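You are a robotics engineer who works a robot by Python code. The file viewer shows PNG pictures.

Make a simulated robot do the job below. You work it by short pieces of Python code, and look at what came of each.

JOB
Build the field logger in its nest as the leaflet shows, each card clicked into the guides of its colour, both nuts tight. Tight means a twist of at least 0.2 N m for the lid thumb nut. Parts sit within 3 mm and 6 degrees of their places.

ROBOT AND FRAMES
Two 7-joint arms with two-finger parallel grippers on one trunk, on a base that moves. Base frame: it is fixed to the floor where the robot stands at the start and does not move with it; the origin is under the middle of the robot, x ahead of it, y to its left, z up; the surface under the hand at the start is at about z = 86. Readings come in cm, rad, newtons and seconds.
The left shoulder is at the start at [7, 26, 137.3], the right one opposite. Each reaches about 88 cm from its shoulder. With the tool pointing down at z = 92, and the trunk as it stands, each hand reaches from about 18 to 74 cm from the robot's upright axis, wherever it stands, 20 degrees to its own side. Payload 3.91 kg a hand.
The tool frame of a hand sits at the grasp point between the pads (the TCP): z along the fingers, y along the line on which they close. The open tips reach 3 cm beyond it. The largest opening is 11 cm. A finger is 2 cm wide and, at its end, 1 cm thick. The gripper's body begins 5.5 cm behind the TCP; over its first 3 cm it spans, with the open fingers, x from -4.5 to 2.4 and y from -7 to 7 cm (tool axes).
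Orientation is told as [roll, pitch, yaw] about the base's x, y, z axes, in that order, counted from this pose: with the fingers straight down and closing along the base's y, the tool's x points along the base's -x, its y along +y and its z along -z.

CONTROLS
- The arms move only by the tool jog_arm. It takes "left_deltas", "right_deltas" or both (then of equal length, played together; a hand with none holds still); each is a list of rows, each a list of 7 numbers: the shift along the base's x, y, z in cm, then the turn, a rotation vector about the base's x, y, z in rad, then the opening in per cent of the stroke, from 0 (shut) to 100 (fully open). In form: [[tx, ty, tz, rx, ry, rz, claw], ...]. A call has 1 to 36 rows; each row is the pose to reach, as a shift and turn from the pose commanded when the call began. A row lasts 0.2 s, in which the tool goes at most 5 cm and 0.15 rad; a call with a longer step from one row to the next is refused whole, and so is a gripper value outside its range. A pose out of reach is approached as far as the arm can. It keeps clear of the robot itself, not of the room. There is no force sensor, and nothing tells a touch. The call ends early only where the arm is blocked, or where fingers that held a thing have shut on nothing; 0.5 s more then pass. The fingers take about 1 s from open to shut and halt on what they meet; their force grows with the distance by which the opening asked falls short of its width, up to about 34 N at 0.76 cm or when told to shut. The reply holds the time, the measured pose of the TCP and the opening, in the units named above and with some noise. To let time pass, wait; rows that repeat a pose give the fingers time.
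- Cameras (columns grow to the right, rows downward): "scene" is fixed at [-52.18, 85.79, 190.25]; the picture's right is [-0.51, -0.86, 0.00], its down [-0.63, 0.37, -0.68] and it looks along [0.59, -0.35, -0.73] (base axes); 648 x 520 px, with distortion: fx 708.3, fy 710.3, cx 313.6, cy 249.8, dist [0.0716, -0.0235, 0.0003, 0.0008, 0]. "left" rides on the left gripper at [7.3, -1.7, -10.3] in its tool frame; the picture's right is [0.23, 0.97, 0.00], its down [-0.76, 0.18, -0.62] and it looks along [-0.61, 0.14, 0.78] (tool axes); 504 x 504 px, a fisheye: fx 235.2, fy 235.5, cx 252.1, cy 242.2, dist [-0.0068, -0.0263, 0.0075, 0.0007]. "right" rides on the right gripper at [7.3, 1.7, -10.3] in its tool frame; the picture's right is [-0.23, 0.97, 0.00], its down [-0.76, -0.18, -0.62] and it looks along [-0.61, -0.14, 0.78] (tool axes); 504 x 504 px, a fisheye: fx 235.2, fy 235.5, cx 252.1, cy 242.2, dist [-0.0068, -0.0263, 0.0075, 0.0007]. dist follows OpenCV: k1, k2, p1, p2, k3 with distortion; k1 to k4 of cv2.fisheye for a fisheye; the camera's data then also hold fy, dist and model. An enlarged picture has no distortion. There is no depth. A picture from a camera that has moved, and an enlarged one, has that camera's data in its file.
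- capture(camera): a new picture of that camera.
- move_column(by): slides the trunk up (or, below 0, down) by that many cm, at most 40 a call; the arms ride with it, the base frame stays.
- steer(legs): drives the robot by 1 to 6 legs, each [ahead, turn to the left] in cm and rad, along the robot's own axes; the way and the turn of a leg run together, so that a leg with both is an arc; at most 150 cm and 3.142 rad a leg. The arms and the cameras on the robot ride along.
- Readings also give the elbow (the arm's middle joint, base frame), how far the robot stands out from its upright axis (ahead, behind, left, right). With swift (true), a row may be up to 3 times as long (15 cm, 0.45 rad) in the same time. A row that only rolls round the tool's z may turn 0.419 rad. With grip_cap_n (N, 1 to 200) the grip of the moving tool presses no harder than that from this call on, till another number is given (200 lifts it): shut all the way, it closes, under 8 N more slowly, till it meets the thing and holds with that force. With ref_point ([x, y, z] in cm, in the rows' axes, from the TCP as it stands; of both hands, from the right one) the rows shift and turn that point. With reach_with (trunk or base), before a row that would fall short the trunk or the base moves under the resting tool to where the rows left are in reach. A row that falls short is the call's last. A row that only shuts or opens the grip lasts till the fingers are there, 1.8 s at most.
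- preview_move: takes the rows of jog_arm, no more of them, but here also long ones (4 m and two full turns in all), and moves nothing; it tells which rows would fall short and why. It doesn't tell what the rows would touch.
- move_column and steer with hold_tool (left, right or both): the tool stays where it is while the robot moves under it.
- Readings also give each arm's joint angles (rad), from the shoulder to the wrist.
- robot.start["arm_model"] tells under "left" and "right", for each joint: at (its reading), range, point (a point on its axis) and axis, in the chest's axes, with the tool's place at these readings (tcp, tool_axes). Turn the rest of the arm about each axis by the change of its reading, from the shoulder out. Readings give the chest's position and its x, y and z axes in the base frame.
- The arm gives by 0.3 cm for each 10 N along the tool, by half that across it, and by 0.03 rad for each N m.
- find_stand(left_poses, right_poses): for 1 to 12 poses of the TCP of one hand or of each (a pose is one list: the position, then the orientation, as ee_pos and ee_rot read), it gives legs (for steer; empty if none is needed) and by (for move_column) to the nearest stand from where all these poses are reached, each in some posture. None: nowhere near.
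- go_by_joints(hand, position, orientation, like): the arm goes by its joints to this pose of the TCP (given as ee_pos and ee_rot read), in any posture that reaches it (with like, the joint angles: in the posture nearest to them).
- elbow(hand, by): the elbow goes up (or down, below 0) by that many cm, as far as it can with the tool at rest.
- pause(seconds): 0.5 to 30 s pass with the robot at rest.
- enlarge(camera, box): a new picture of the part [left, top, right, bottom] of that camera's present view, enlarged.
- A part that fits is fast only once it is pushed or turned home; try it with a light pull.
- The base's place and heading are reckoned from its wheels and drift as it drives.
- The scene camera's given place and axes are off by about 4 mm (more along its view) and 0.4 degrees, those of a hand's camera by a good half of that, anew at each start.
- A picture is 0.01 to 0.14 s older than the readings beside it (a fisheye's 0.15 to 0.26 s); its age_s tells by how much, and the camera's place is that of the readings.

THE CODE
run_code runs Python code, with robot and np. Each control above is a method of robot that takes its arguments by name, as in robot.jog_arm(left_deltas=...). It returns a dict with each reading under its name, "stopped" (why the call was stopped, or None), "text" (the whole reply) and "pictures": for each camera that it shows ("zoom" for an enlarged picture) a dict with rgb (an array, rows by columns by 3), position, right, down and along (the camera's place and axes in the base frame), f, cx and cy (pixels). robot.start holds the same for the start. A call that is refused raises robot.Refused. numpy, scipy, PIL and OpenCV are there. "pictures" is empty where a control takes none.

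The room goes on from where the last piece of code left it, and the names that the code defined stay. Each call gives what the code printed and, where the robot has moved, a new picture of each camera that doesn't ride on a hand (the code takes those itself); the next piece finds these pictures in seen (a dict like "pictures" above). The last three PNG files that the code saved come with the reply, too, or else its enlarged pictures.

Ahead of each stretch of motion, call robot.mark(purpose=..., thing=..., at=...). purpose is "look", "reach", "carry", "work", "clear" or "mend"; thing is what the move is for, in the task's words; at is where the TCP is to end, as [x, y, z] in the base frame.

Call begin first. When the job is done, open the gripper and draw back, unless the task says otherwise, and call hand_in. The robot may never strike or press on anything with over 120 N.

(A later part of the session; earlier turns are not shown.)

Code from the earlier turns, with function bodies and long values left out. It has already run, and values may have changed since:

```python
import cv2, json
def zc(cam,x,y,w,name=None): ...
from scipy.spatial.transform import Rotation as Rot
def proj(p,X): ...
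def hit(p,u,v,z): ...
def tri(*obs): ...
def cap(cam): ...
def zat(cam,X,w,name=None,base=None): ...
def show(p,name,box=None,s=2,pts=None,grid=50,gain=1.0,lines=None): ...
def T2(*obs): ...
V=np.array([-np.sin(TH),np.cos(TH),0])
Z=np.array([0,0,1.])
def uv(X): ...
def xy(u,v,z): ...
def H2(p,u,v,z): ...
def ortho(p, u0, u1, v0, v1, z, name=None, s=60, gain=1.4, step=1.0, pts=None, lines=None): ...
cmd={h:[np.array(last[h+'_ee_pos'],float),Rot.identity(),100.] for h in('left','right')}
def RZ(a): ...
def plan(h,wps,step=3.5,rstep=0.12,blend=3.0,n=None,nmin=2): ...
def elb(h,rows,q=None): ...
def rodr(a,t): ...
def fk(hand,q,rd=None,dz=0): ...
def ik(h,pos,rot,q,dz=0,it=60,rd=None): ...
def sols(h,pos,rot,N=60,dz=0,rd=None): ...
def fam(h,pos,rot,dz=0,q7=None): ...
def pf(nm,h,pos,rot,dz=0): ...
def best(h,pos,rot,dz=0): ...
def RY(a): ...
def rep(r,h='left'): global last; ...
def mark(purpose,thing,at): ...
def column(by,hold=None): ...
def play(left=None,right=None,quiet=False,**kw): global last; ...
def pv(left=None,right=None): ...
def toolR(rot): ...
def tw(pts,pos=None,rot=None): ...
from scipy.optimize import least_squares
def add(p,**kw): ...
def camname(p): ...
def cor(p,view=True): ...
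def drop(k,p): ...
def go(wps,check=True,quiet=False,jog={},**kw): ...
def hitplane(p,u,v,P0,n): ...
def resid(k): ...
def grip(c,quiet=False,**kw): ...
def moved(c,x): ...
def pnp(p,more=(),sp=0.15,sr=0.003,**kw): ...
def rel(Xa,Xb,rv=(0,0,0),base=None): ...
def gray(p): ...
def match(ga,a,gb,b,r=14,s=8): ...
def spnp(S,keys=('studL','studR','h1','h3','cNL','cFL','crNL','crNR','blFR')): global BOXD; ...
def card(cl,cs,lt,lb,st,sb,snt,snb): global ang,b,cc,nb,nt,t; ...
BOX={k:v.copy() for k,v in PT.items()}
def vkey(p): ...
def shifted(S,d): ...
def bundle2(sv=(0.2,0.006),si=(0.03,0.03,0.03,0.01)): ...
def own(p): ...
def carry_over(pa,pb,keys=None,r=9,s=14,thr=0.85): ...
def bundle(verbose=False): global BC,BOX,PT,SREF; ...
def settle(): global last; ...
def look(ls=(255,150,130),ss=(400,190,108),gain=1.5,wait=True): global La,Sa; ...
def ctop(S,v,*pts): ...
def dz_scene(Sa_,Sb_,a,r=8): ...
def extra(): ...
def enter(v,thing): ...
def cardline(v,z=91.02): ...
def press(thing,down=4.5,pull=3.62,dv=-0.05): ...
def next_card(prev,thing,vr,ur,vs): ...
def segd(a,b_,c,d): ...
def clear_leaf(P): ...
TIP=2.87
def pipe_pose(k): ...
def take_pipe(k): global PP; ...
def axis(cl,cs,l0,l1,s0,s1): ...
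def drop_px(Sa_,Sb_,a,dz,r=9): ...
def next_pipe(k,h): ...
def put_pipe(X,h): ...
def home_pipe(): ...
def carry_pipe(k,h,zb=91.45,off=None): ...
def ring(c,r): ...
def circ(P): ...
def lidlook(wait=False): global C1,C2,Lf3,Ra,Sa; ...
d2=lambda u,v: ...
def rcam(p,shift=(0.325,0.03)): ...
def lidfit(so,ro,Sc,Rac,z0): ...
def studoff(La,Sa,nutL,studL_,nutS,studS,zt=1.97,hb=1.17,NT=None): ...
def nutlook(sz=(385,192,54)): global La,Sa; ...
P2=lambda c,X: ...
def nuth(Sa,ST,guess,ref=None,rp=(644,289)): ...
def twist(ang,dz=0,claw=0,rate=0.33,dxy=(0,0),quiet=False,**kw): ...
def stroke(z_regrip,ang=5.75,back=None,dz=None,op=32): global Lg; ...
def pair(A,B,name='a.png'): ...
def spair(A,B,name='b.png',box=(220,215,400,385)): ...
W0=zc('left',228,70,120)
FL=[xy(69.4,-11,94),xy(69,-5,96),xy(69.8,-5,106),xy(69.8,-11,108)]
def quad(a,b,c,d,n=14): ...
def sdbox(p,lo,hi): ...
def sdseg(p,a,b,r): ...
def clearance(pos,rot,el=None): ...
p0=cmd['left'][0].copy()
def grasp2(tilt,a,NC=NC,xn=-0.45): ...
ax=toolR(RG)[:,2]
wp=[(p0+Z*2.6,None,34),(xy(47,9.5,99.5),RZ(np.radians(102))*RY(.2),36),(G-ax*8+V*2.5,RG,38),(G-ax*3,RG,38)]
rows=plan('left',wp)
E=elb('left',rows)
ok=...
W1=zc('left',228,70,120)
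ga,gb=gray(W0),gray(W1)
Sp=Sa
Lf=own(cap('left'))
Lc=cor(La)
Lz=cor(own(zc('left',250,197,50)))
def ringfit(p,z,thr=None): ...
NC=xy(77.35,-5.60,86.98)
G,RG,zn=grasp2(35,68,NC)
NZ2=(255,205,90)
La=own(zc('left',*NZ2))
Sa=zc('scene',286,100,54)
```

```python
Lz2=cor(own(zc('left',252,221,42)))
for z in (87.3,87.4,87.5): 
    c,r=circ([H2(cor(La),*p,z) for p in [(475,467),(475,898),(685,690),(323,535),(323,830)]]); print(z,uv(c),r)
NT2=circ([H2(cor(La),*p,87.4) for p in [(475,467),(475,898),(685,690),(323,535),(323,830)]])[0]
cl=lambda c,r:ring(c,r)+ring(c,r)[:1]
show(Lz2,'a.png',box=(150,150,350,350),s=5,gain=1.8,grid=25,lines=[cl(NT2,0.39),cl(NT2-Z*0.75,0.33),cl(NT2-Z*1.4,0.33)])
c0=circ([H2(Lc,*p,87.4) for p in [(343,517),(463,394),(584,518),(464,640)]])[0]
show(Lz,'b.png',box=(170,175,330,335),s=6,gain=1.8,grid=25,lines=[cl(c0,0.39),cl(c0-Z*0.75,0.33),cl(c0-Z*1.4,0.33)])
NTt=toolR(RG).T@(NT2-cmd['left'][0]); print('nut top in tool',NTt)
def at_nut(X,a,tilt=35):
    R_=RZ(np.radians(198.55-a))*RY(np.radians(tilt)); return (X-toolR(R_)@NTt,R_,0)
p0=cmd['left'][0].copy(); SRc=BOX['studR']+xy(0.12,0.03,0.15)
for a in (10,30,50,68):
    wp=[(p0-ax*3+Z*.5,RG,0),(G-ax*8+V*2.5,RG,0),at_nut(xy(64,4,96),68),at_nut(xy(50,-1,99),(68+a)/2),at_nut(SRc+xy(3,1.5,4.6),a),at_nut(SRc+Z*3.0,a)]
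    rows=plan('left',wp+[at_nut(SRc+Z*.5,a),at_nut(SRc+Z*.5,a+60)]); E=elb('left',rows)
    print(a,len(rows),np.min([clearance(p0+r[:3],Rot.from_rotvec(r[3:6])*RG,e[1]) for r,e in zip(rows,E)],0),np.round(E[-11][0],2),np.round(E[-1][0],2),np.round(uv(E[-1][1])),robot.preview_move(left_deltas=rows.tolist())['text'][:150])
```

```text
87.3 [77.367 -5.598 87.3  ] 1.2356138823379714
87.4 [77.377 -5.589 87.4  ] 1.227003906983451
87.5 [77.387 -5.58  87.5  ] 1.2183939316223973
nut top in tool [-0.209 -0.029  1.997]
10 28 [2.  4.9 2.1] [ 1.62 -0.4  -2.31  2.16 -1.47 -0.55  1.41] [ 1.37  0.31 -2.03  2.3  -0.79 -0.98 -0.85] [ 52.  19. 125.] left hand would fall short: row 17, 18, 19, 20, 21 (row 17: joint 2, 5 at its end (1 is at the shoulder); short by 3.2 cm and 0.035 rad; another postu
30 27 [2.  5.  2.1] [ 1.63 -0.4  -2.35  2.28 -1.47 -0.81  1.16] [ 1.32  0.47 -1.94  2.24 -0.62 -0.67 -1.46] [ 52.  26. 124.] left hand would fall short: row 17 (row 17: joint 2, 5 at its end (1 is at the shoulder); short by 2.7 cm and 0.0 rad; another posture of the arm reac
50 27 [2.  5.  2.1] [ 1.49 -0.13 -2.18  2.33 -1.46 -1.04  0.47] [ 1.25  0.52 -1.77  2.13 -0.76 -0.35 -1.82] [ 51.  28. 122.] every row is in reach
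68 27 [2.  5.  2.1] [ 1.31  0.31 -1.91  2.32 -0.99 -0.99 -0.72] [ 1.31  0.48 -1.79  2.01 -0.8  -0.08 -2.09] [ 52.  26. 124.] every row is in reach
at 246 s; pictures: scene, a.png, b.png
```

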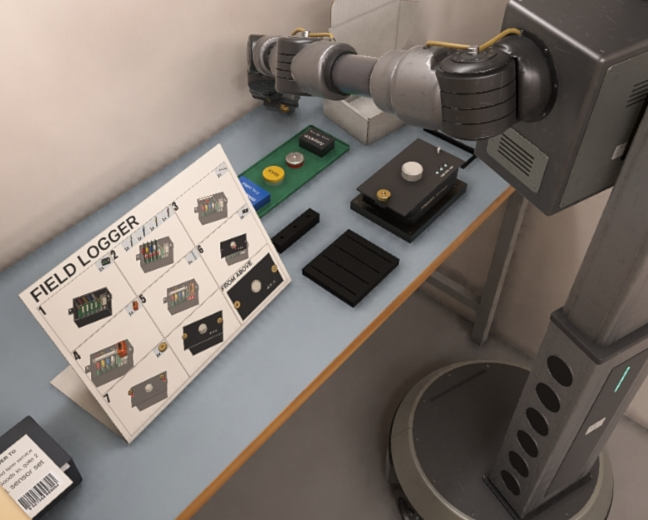

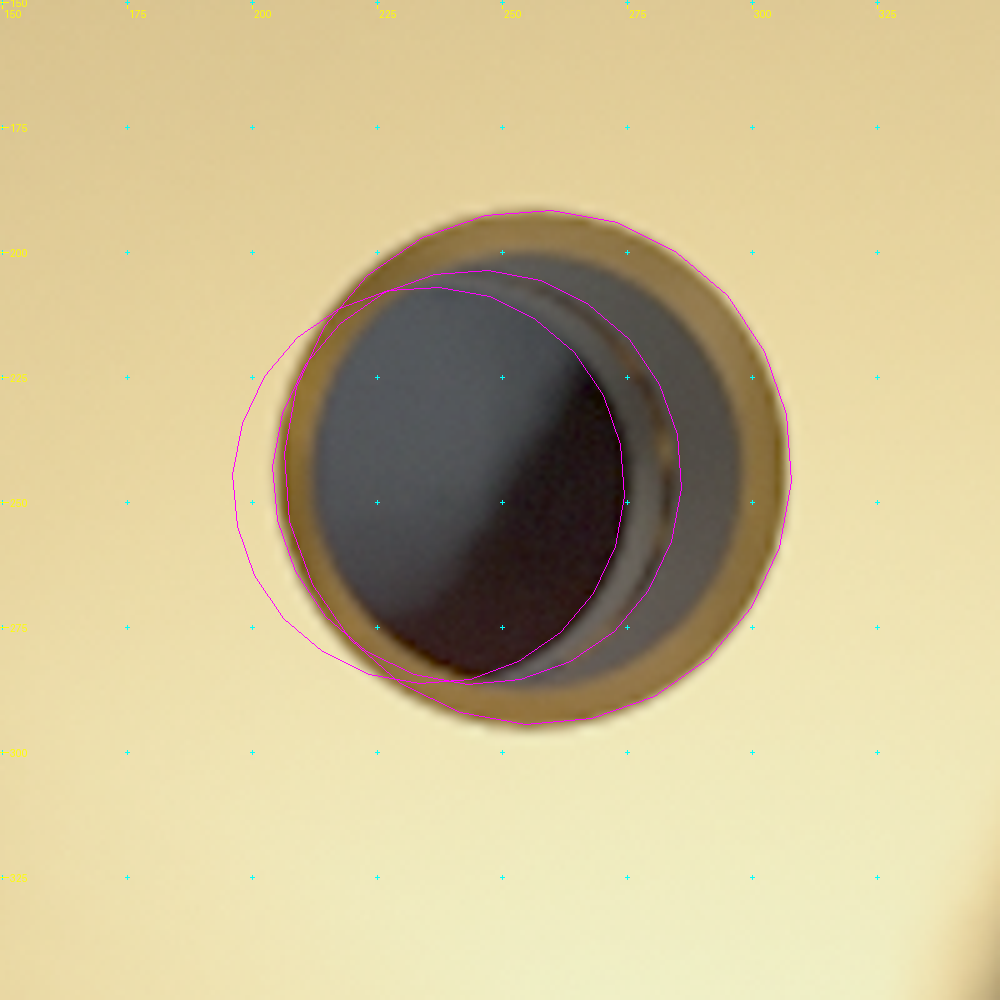

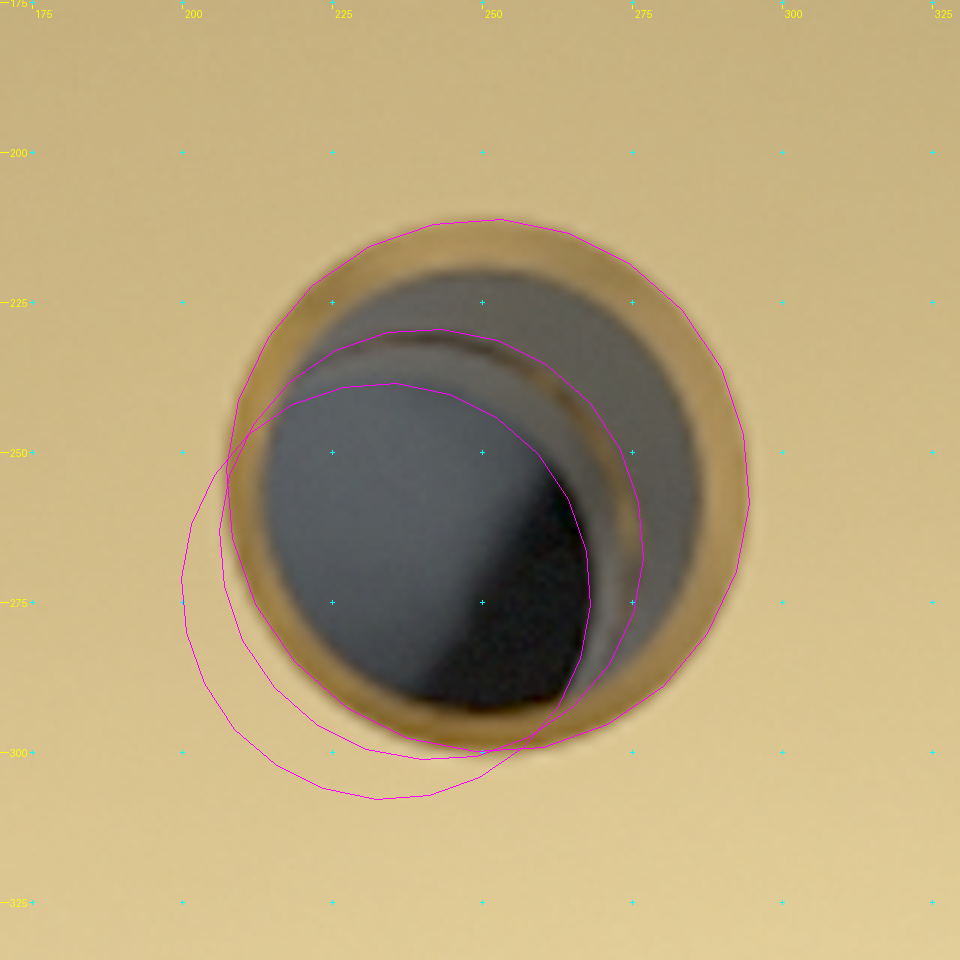

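```python
a=68
wp=[(p0-ax*3+Z*.5,RG,0),(G-ax*8+V*2.5,RG,0),at_nut(xy(64,3,96),68),at_nut(xy(50,-1.5,99),68),at_nut(SRc+xy(3,1.5,4.4),a),at_nut(SRc+Z*2.4,a)]
mark('carry','thumb nut',at_nut(SRc+Z*.5,a)[0])
go(wp,step=3.2)
settle()
SZ=(438,150,54)
def nutlook2():
    global La,Sa,Ra
    La=own(zc('left',*NZ2)); Sa=zc('scene',*SZ); Ra=zc('right',167,60,44); show(La,'a.png',gain=1.3); show(Sa,'b.png',gain=1.3); show(Ra,'c.png',gain=1.3)
nutlook2()
```

```text
stopped None | t 249.8 | uv [35.565 -8.274 98.55 ] cmd [35.68  -8.249 98.612] rot [-0.003, 0.613, 2.276] cmd [0.    0.611 2.279] open 2.44
   q [1.375, 0.267, -1.936, 2.354, -1.047, -0.981, -0.592] elbow [ 51.783  17.801 125.15 ] chest [0.07, 0.01, 133.8]
    left joints allow a turn about the tool's z of [2.443, -3.491]
at [35.603 -8.255 98.57 ] cmd [35.68  -8.249 98.612] open 2.44 rot [-0.005, 0.613, 2.276]
at 250 s; pictures: scene, a.png, b.png, c.png
```

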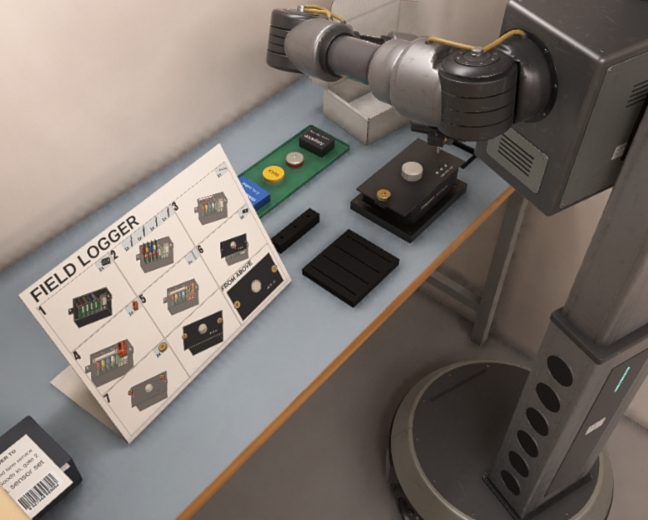

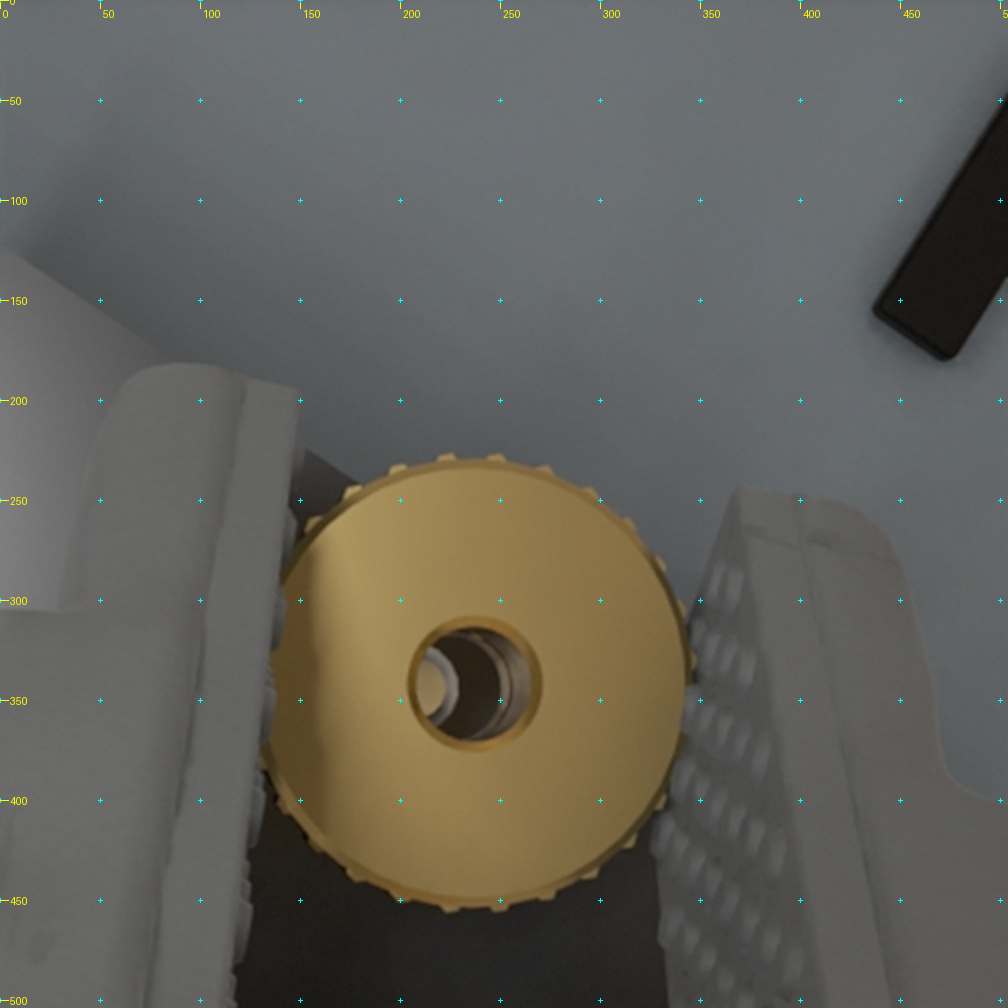

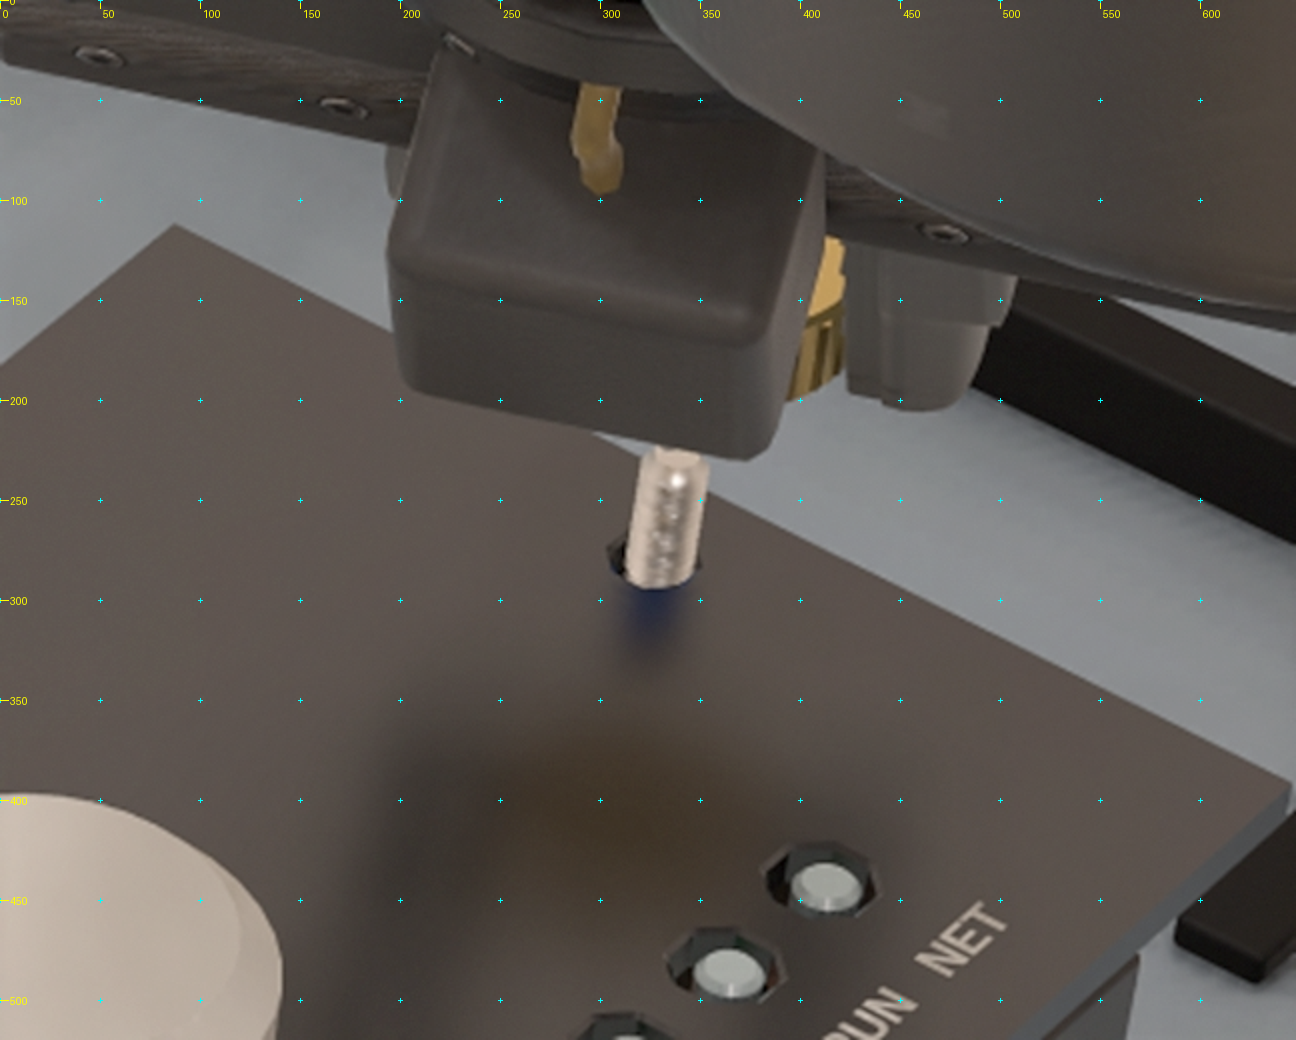

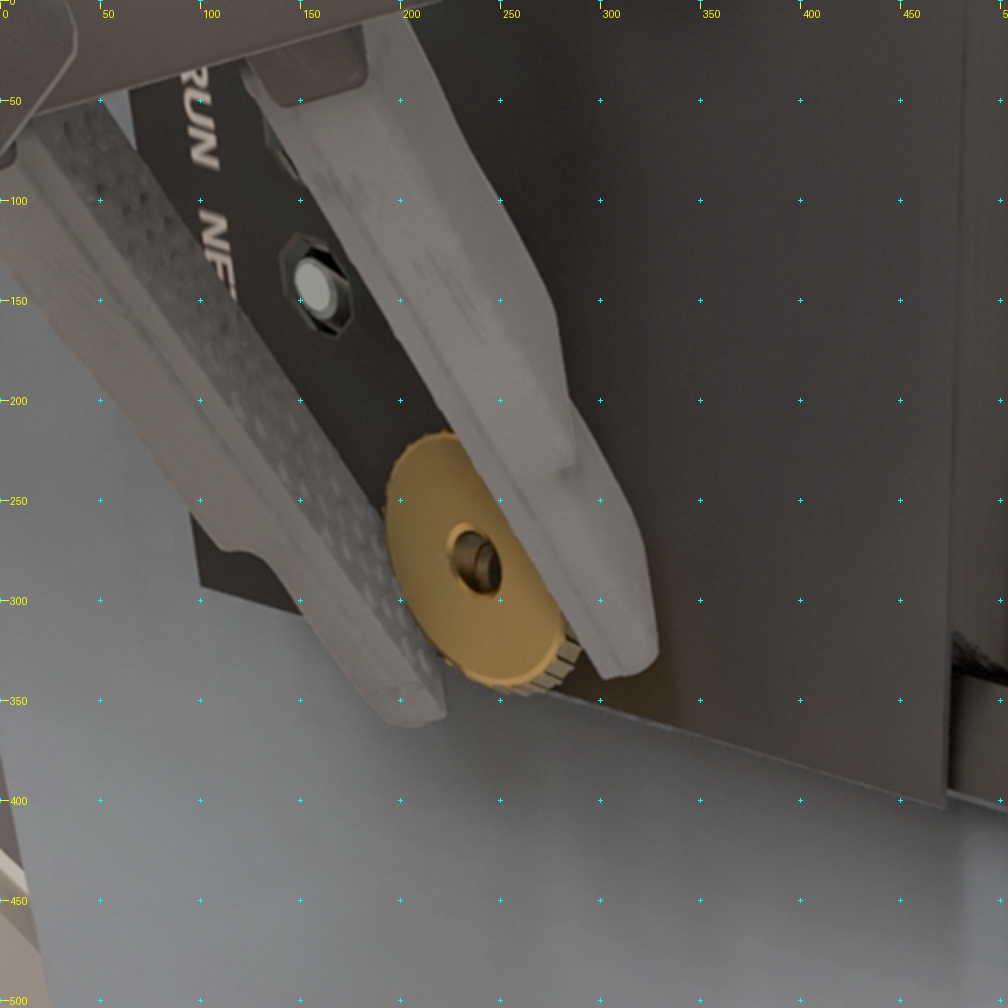

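```python
Lc=cor(La); nt=La['tcp']+La['Rt']@NTt; nt=H2(Lc,475,683,nt[2]); Rc=rcam(Ra)
st=H2(Rc,544,594,94.31)
f=lambda x:np.r_[(P2(Lc,nt+x)-(418,686))/1.5,(P2(Rc,st-x)-(476,561))/1.5,(nt[2]+x[2]-94.43)/0.12]
s=least_squares(f,[0,0,-2.4]); off=s.x; print('stud-nut',uv(off),s.fun,'stud',uv(nt+off))
assert np.linalg.norm(off[:2])<0.3
SRc=nt+off; p0=cmd['left'][0].copy(); d=np.r_[off[:2],0]
go([(p0+d+Z*(off[2]+1.7),RG,0),(p0+d+Z*(off[2]+1.0),RG,0)],step=0.4,blend=0.2)
settle(); nutlook2()
```

```text
stud-nut [ 0.08   0.016 -2.365] [ 0.087  0.09  -0.251 -0.027  0.517] stud [36.167 -9.122 94.492]
stopped None | t 251.8 | uv [35.72  -8.221 97.18 ] cmd [35.76  -8.233 97.247] rot [-0.003, 0.613, 2.276] cmd [0.    0.611 2.279] open 2.44
   q [1.312, 0.307, -1.915, 2.32, -0.993, -0.993, -0.721] elbow [ 51.359  19.209 123.52 ] chest [0.07, 0.03, 133.8]
    left joints allow a turn about the tool's z of [2.269, -3.665]
at [35.72  -8.221 97.18 ] cmd [35.76  -8.233 97.247] open 2.44 rot [-0.003, 0.613, 2.276]
at 252 s; pictures: scene, a.png, b.png, c.png
```

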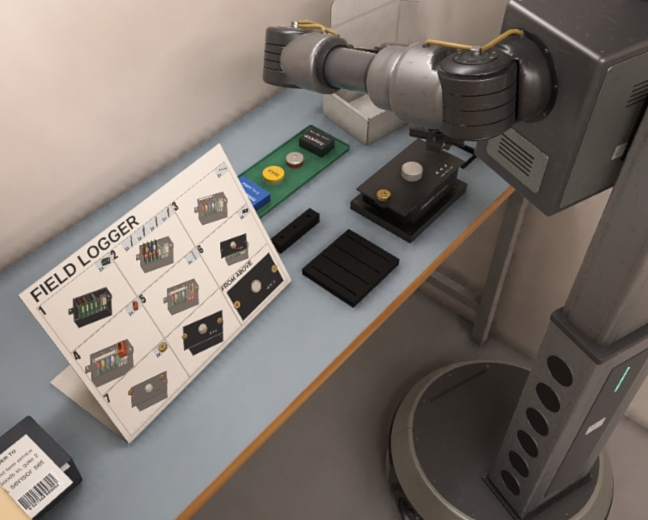

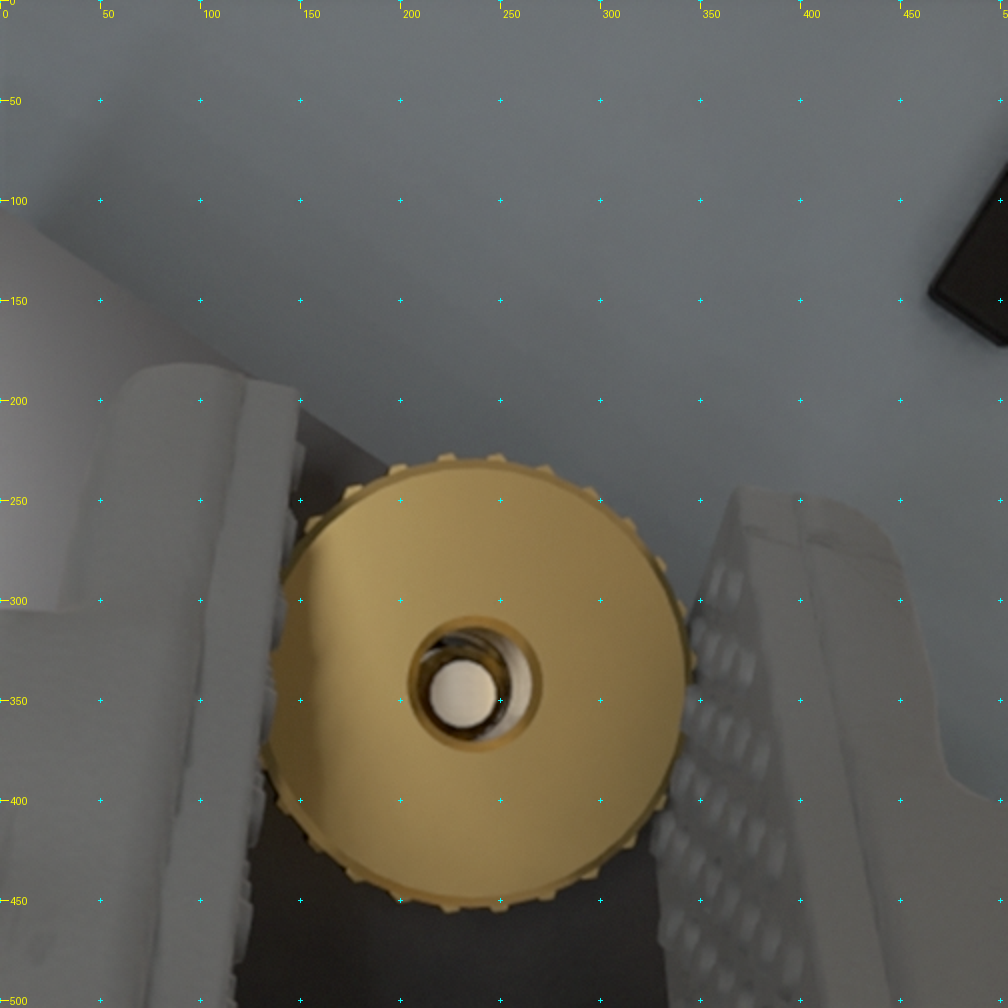

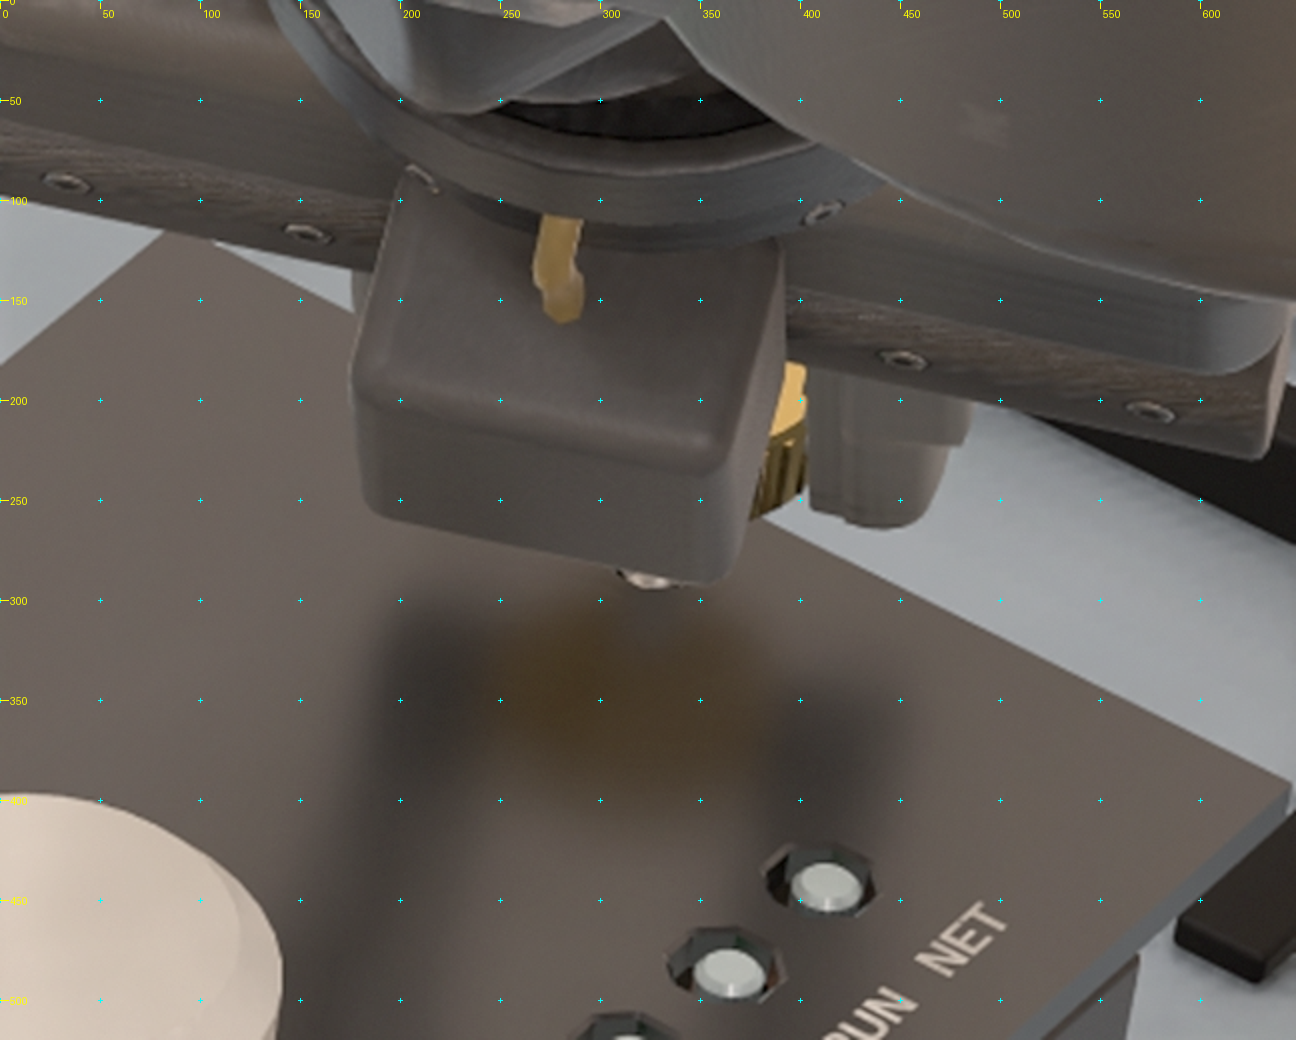

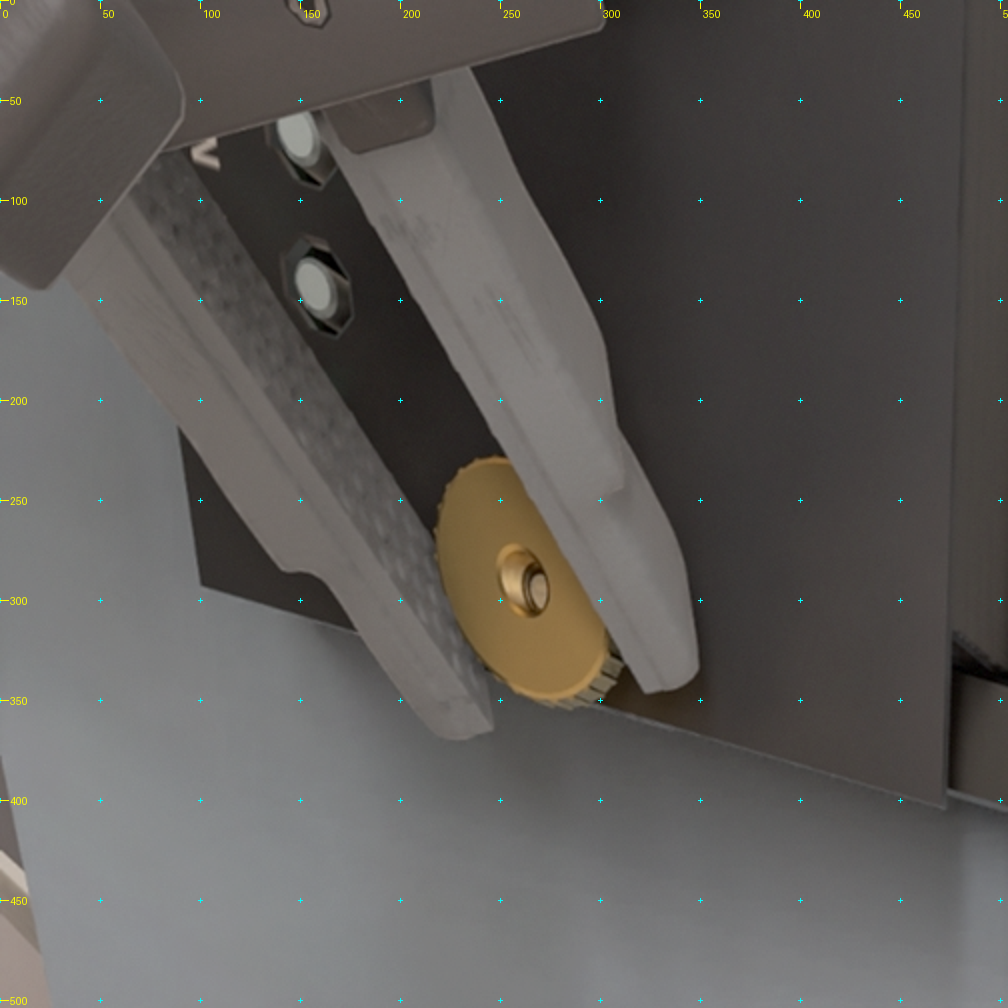

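```python
Lc=cor(La); nt=La['tcp']+La['Rt']@NTt; nt=H2(Lc,475,683,nt[2]); Rc=rcam(Ra)
f=lambda x:np.r_[(P2(Lc,nt+x)-(463,694))/1.5,(P2(Rc,st-x)-(523,580))/1.5,(nt[2]+x[2]-94.48)/0.12]
s=least_squares(f,[0,0,-1]); off=s.x; print('stud-nut',uv(off),s.fun,'stud',uv(nt+off))
p0=cmd['left'][0].copy(); d=np.r_[off[:2],0]*0.8
go([(p0+d+Z*(off[2]+0.48),RG,0)],step=0.25)
settle(); nutlook2()
```

```text
stud-nut [-0.08  -0.002 -1.06 ] [ 0.363 -0.319 -0.577  0.864 -0.401] stud [36.086 -9.126 94.432]
stopped None | t 253.4 | uv [35.679 -8.218 96.7  ] cmd [35.696 -8.235 96.667] rot [-0.007, 0.614, 2.274] cmd [0.    0.611 2.279] open 2.43
   q [1.293, 0.316, -1.909, 2.307, -0.977, -1.002, -0.756] elbow [ 51.206  19.914 122.52 ] chest [-0.05, -0.0, 133.69]
    left joints allow a turn about the tool's z of [2.269, -3.665]
at [35.679 -8.218 96.7  ] cmd [35.696 -8.235 96.667] open 2.43 rot [-0.007, 0.614, 2.274]
at 254 s; pictures: scene, a.png, b.png, c.png
```

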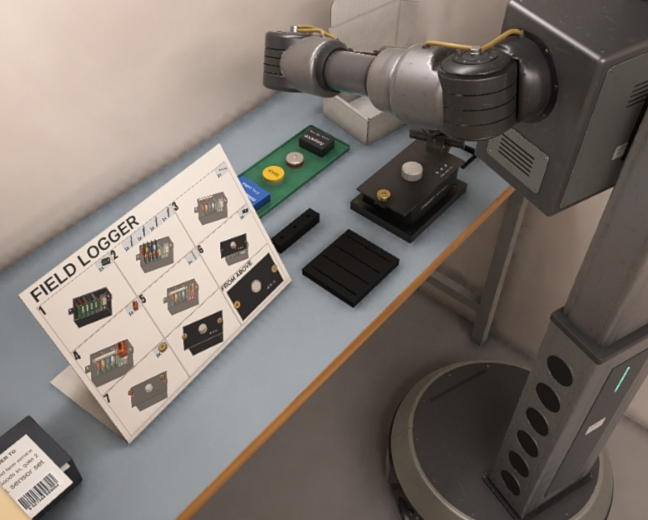

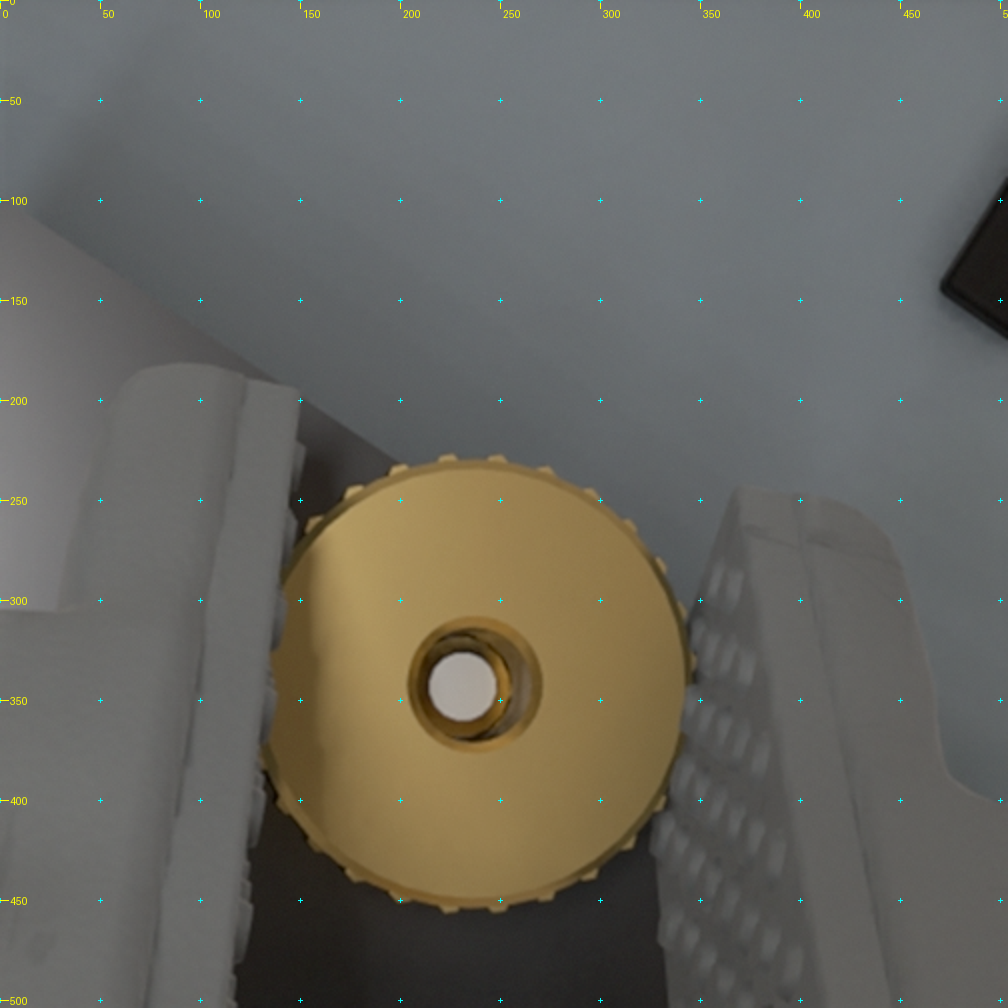

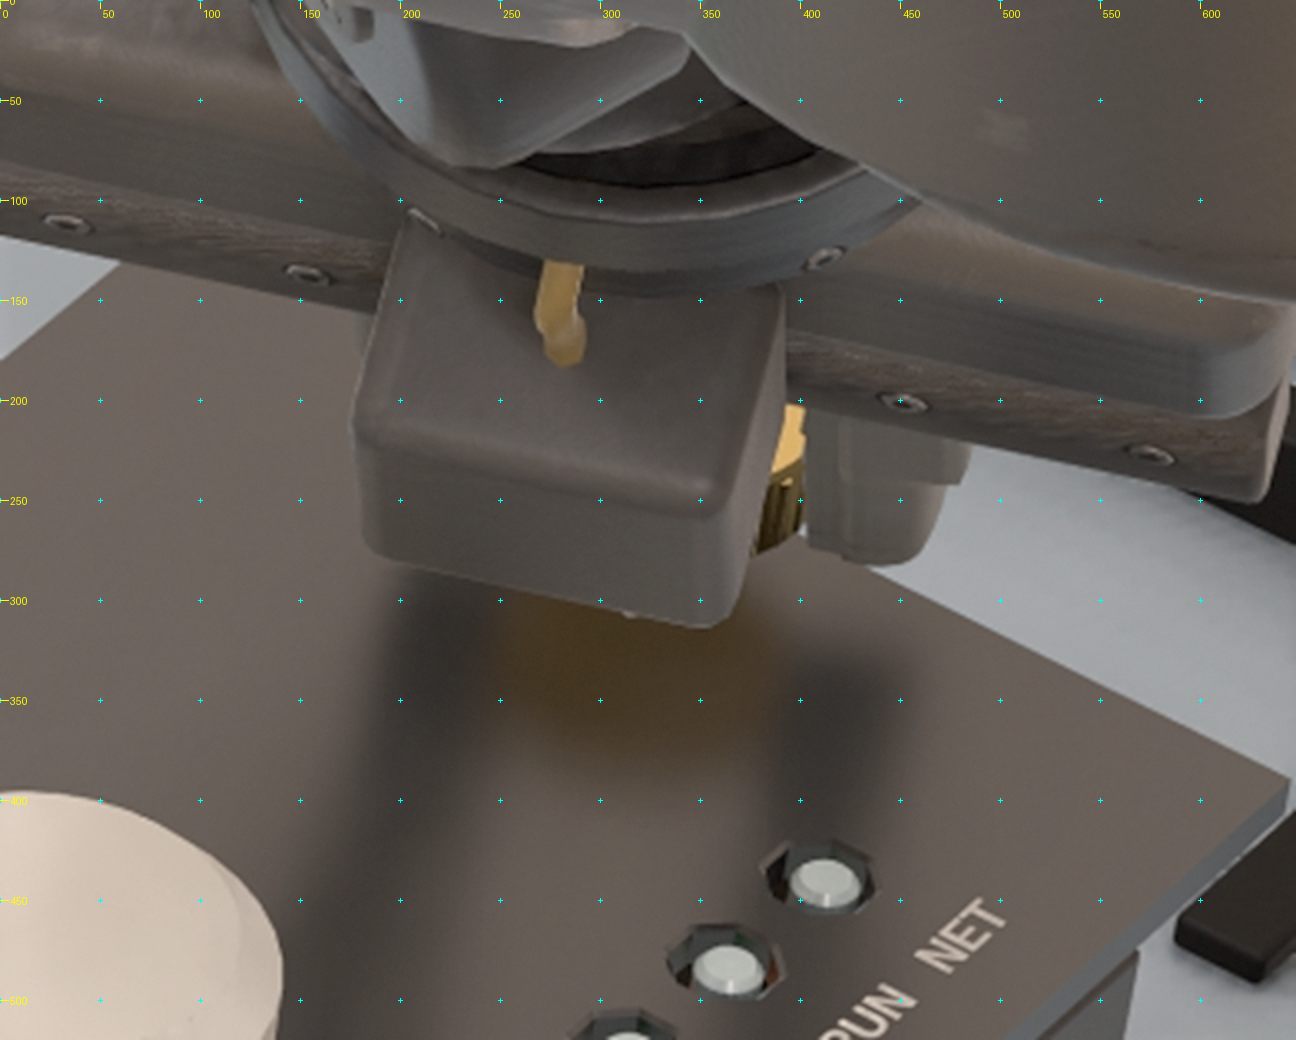

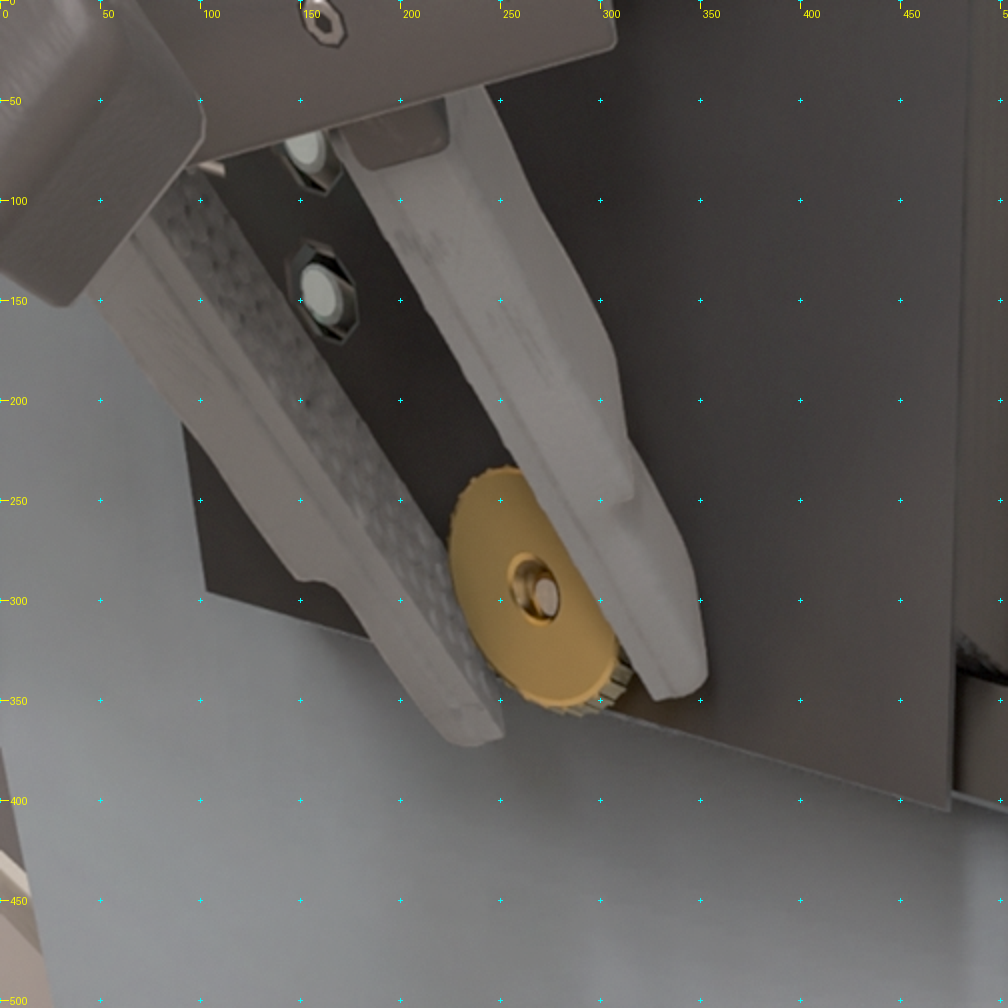

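```python
def ease(n):
    k=np.arange(n); w=np.minimum(1,np.minimum((k+1)/2.0,(n-k)/2.0)); return np.cumsum(w/w.sum())
def torows(poses):
    p0,r0,_=cmd['left']; return np.array([[*(p-p0),*(r*r0.inv()).as_rotvec(),c] for p,r,c in poses])
X0=cmd['left'][0]+toolR(RG)@NTt
rows=torows([at_nut(X0-Z*0.02*t,68+60*t) for t in ease(11)]); assert pv(rows)
mark('work','thumb nut',xy(36.1,-9.13,96.6))
play(rows)
settle(); nutlook2()
```

```text
preview: every row is in reach
stopped None | t 256.4 | uv [36.644 -8.33  96.66 ] cmd [36.665 -8.341 96.647] rot [-0.003, 0.616, 1.235] cmd [0.    0.611 1.231] open 2.43
   q [1.328, 0.48, -1.824, 2.009, -0.761, -0.073, -2.086] elbow [ 51.566  25.985 124.85 ] chest [0.0, 0.01, 133.89]
    left joints allow a turn about the tool's z of [0.873, -5.236]
at [36.644 -8.33  96.66 ] cmd [36.665 -8.341 96.647] open 2.43 rot [-0.003, 0.616, 1.235]
at 257 s; pictures: scene, a.png, b.png, c.png
```

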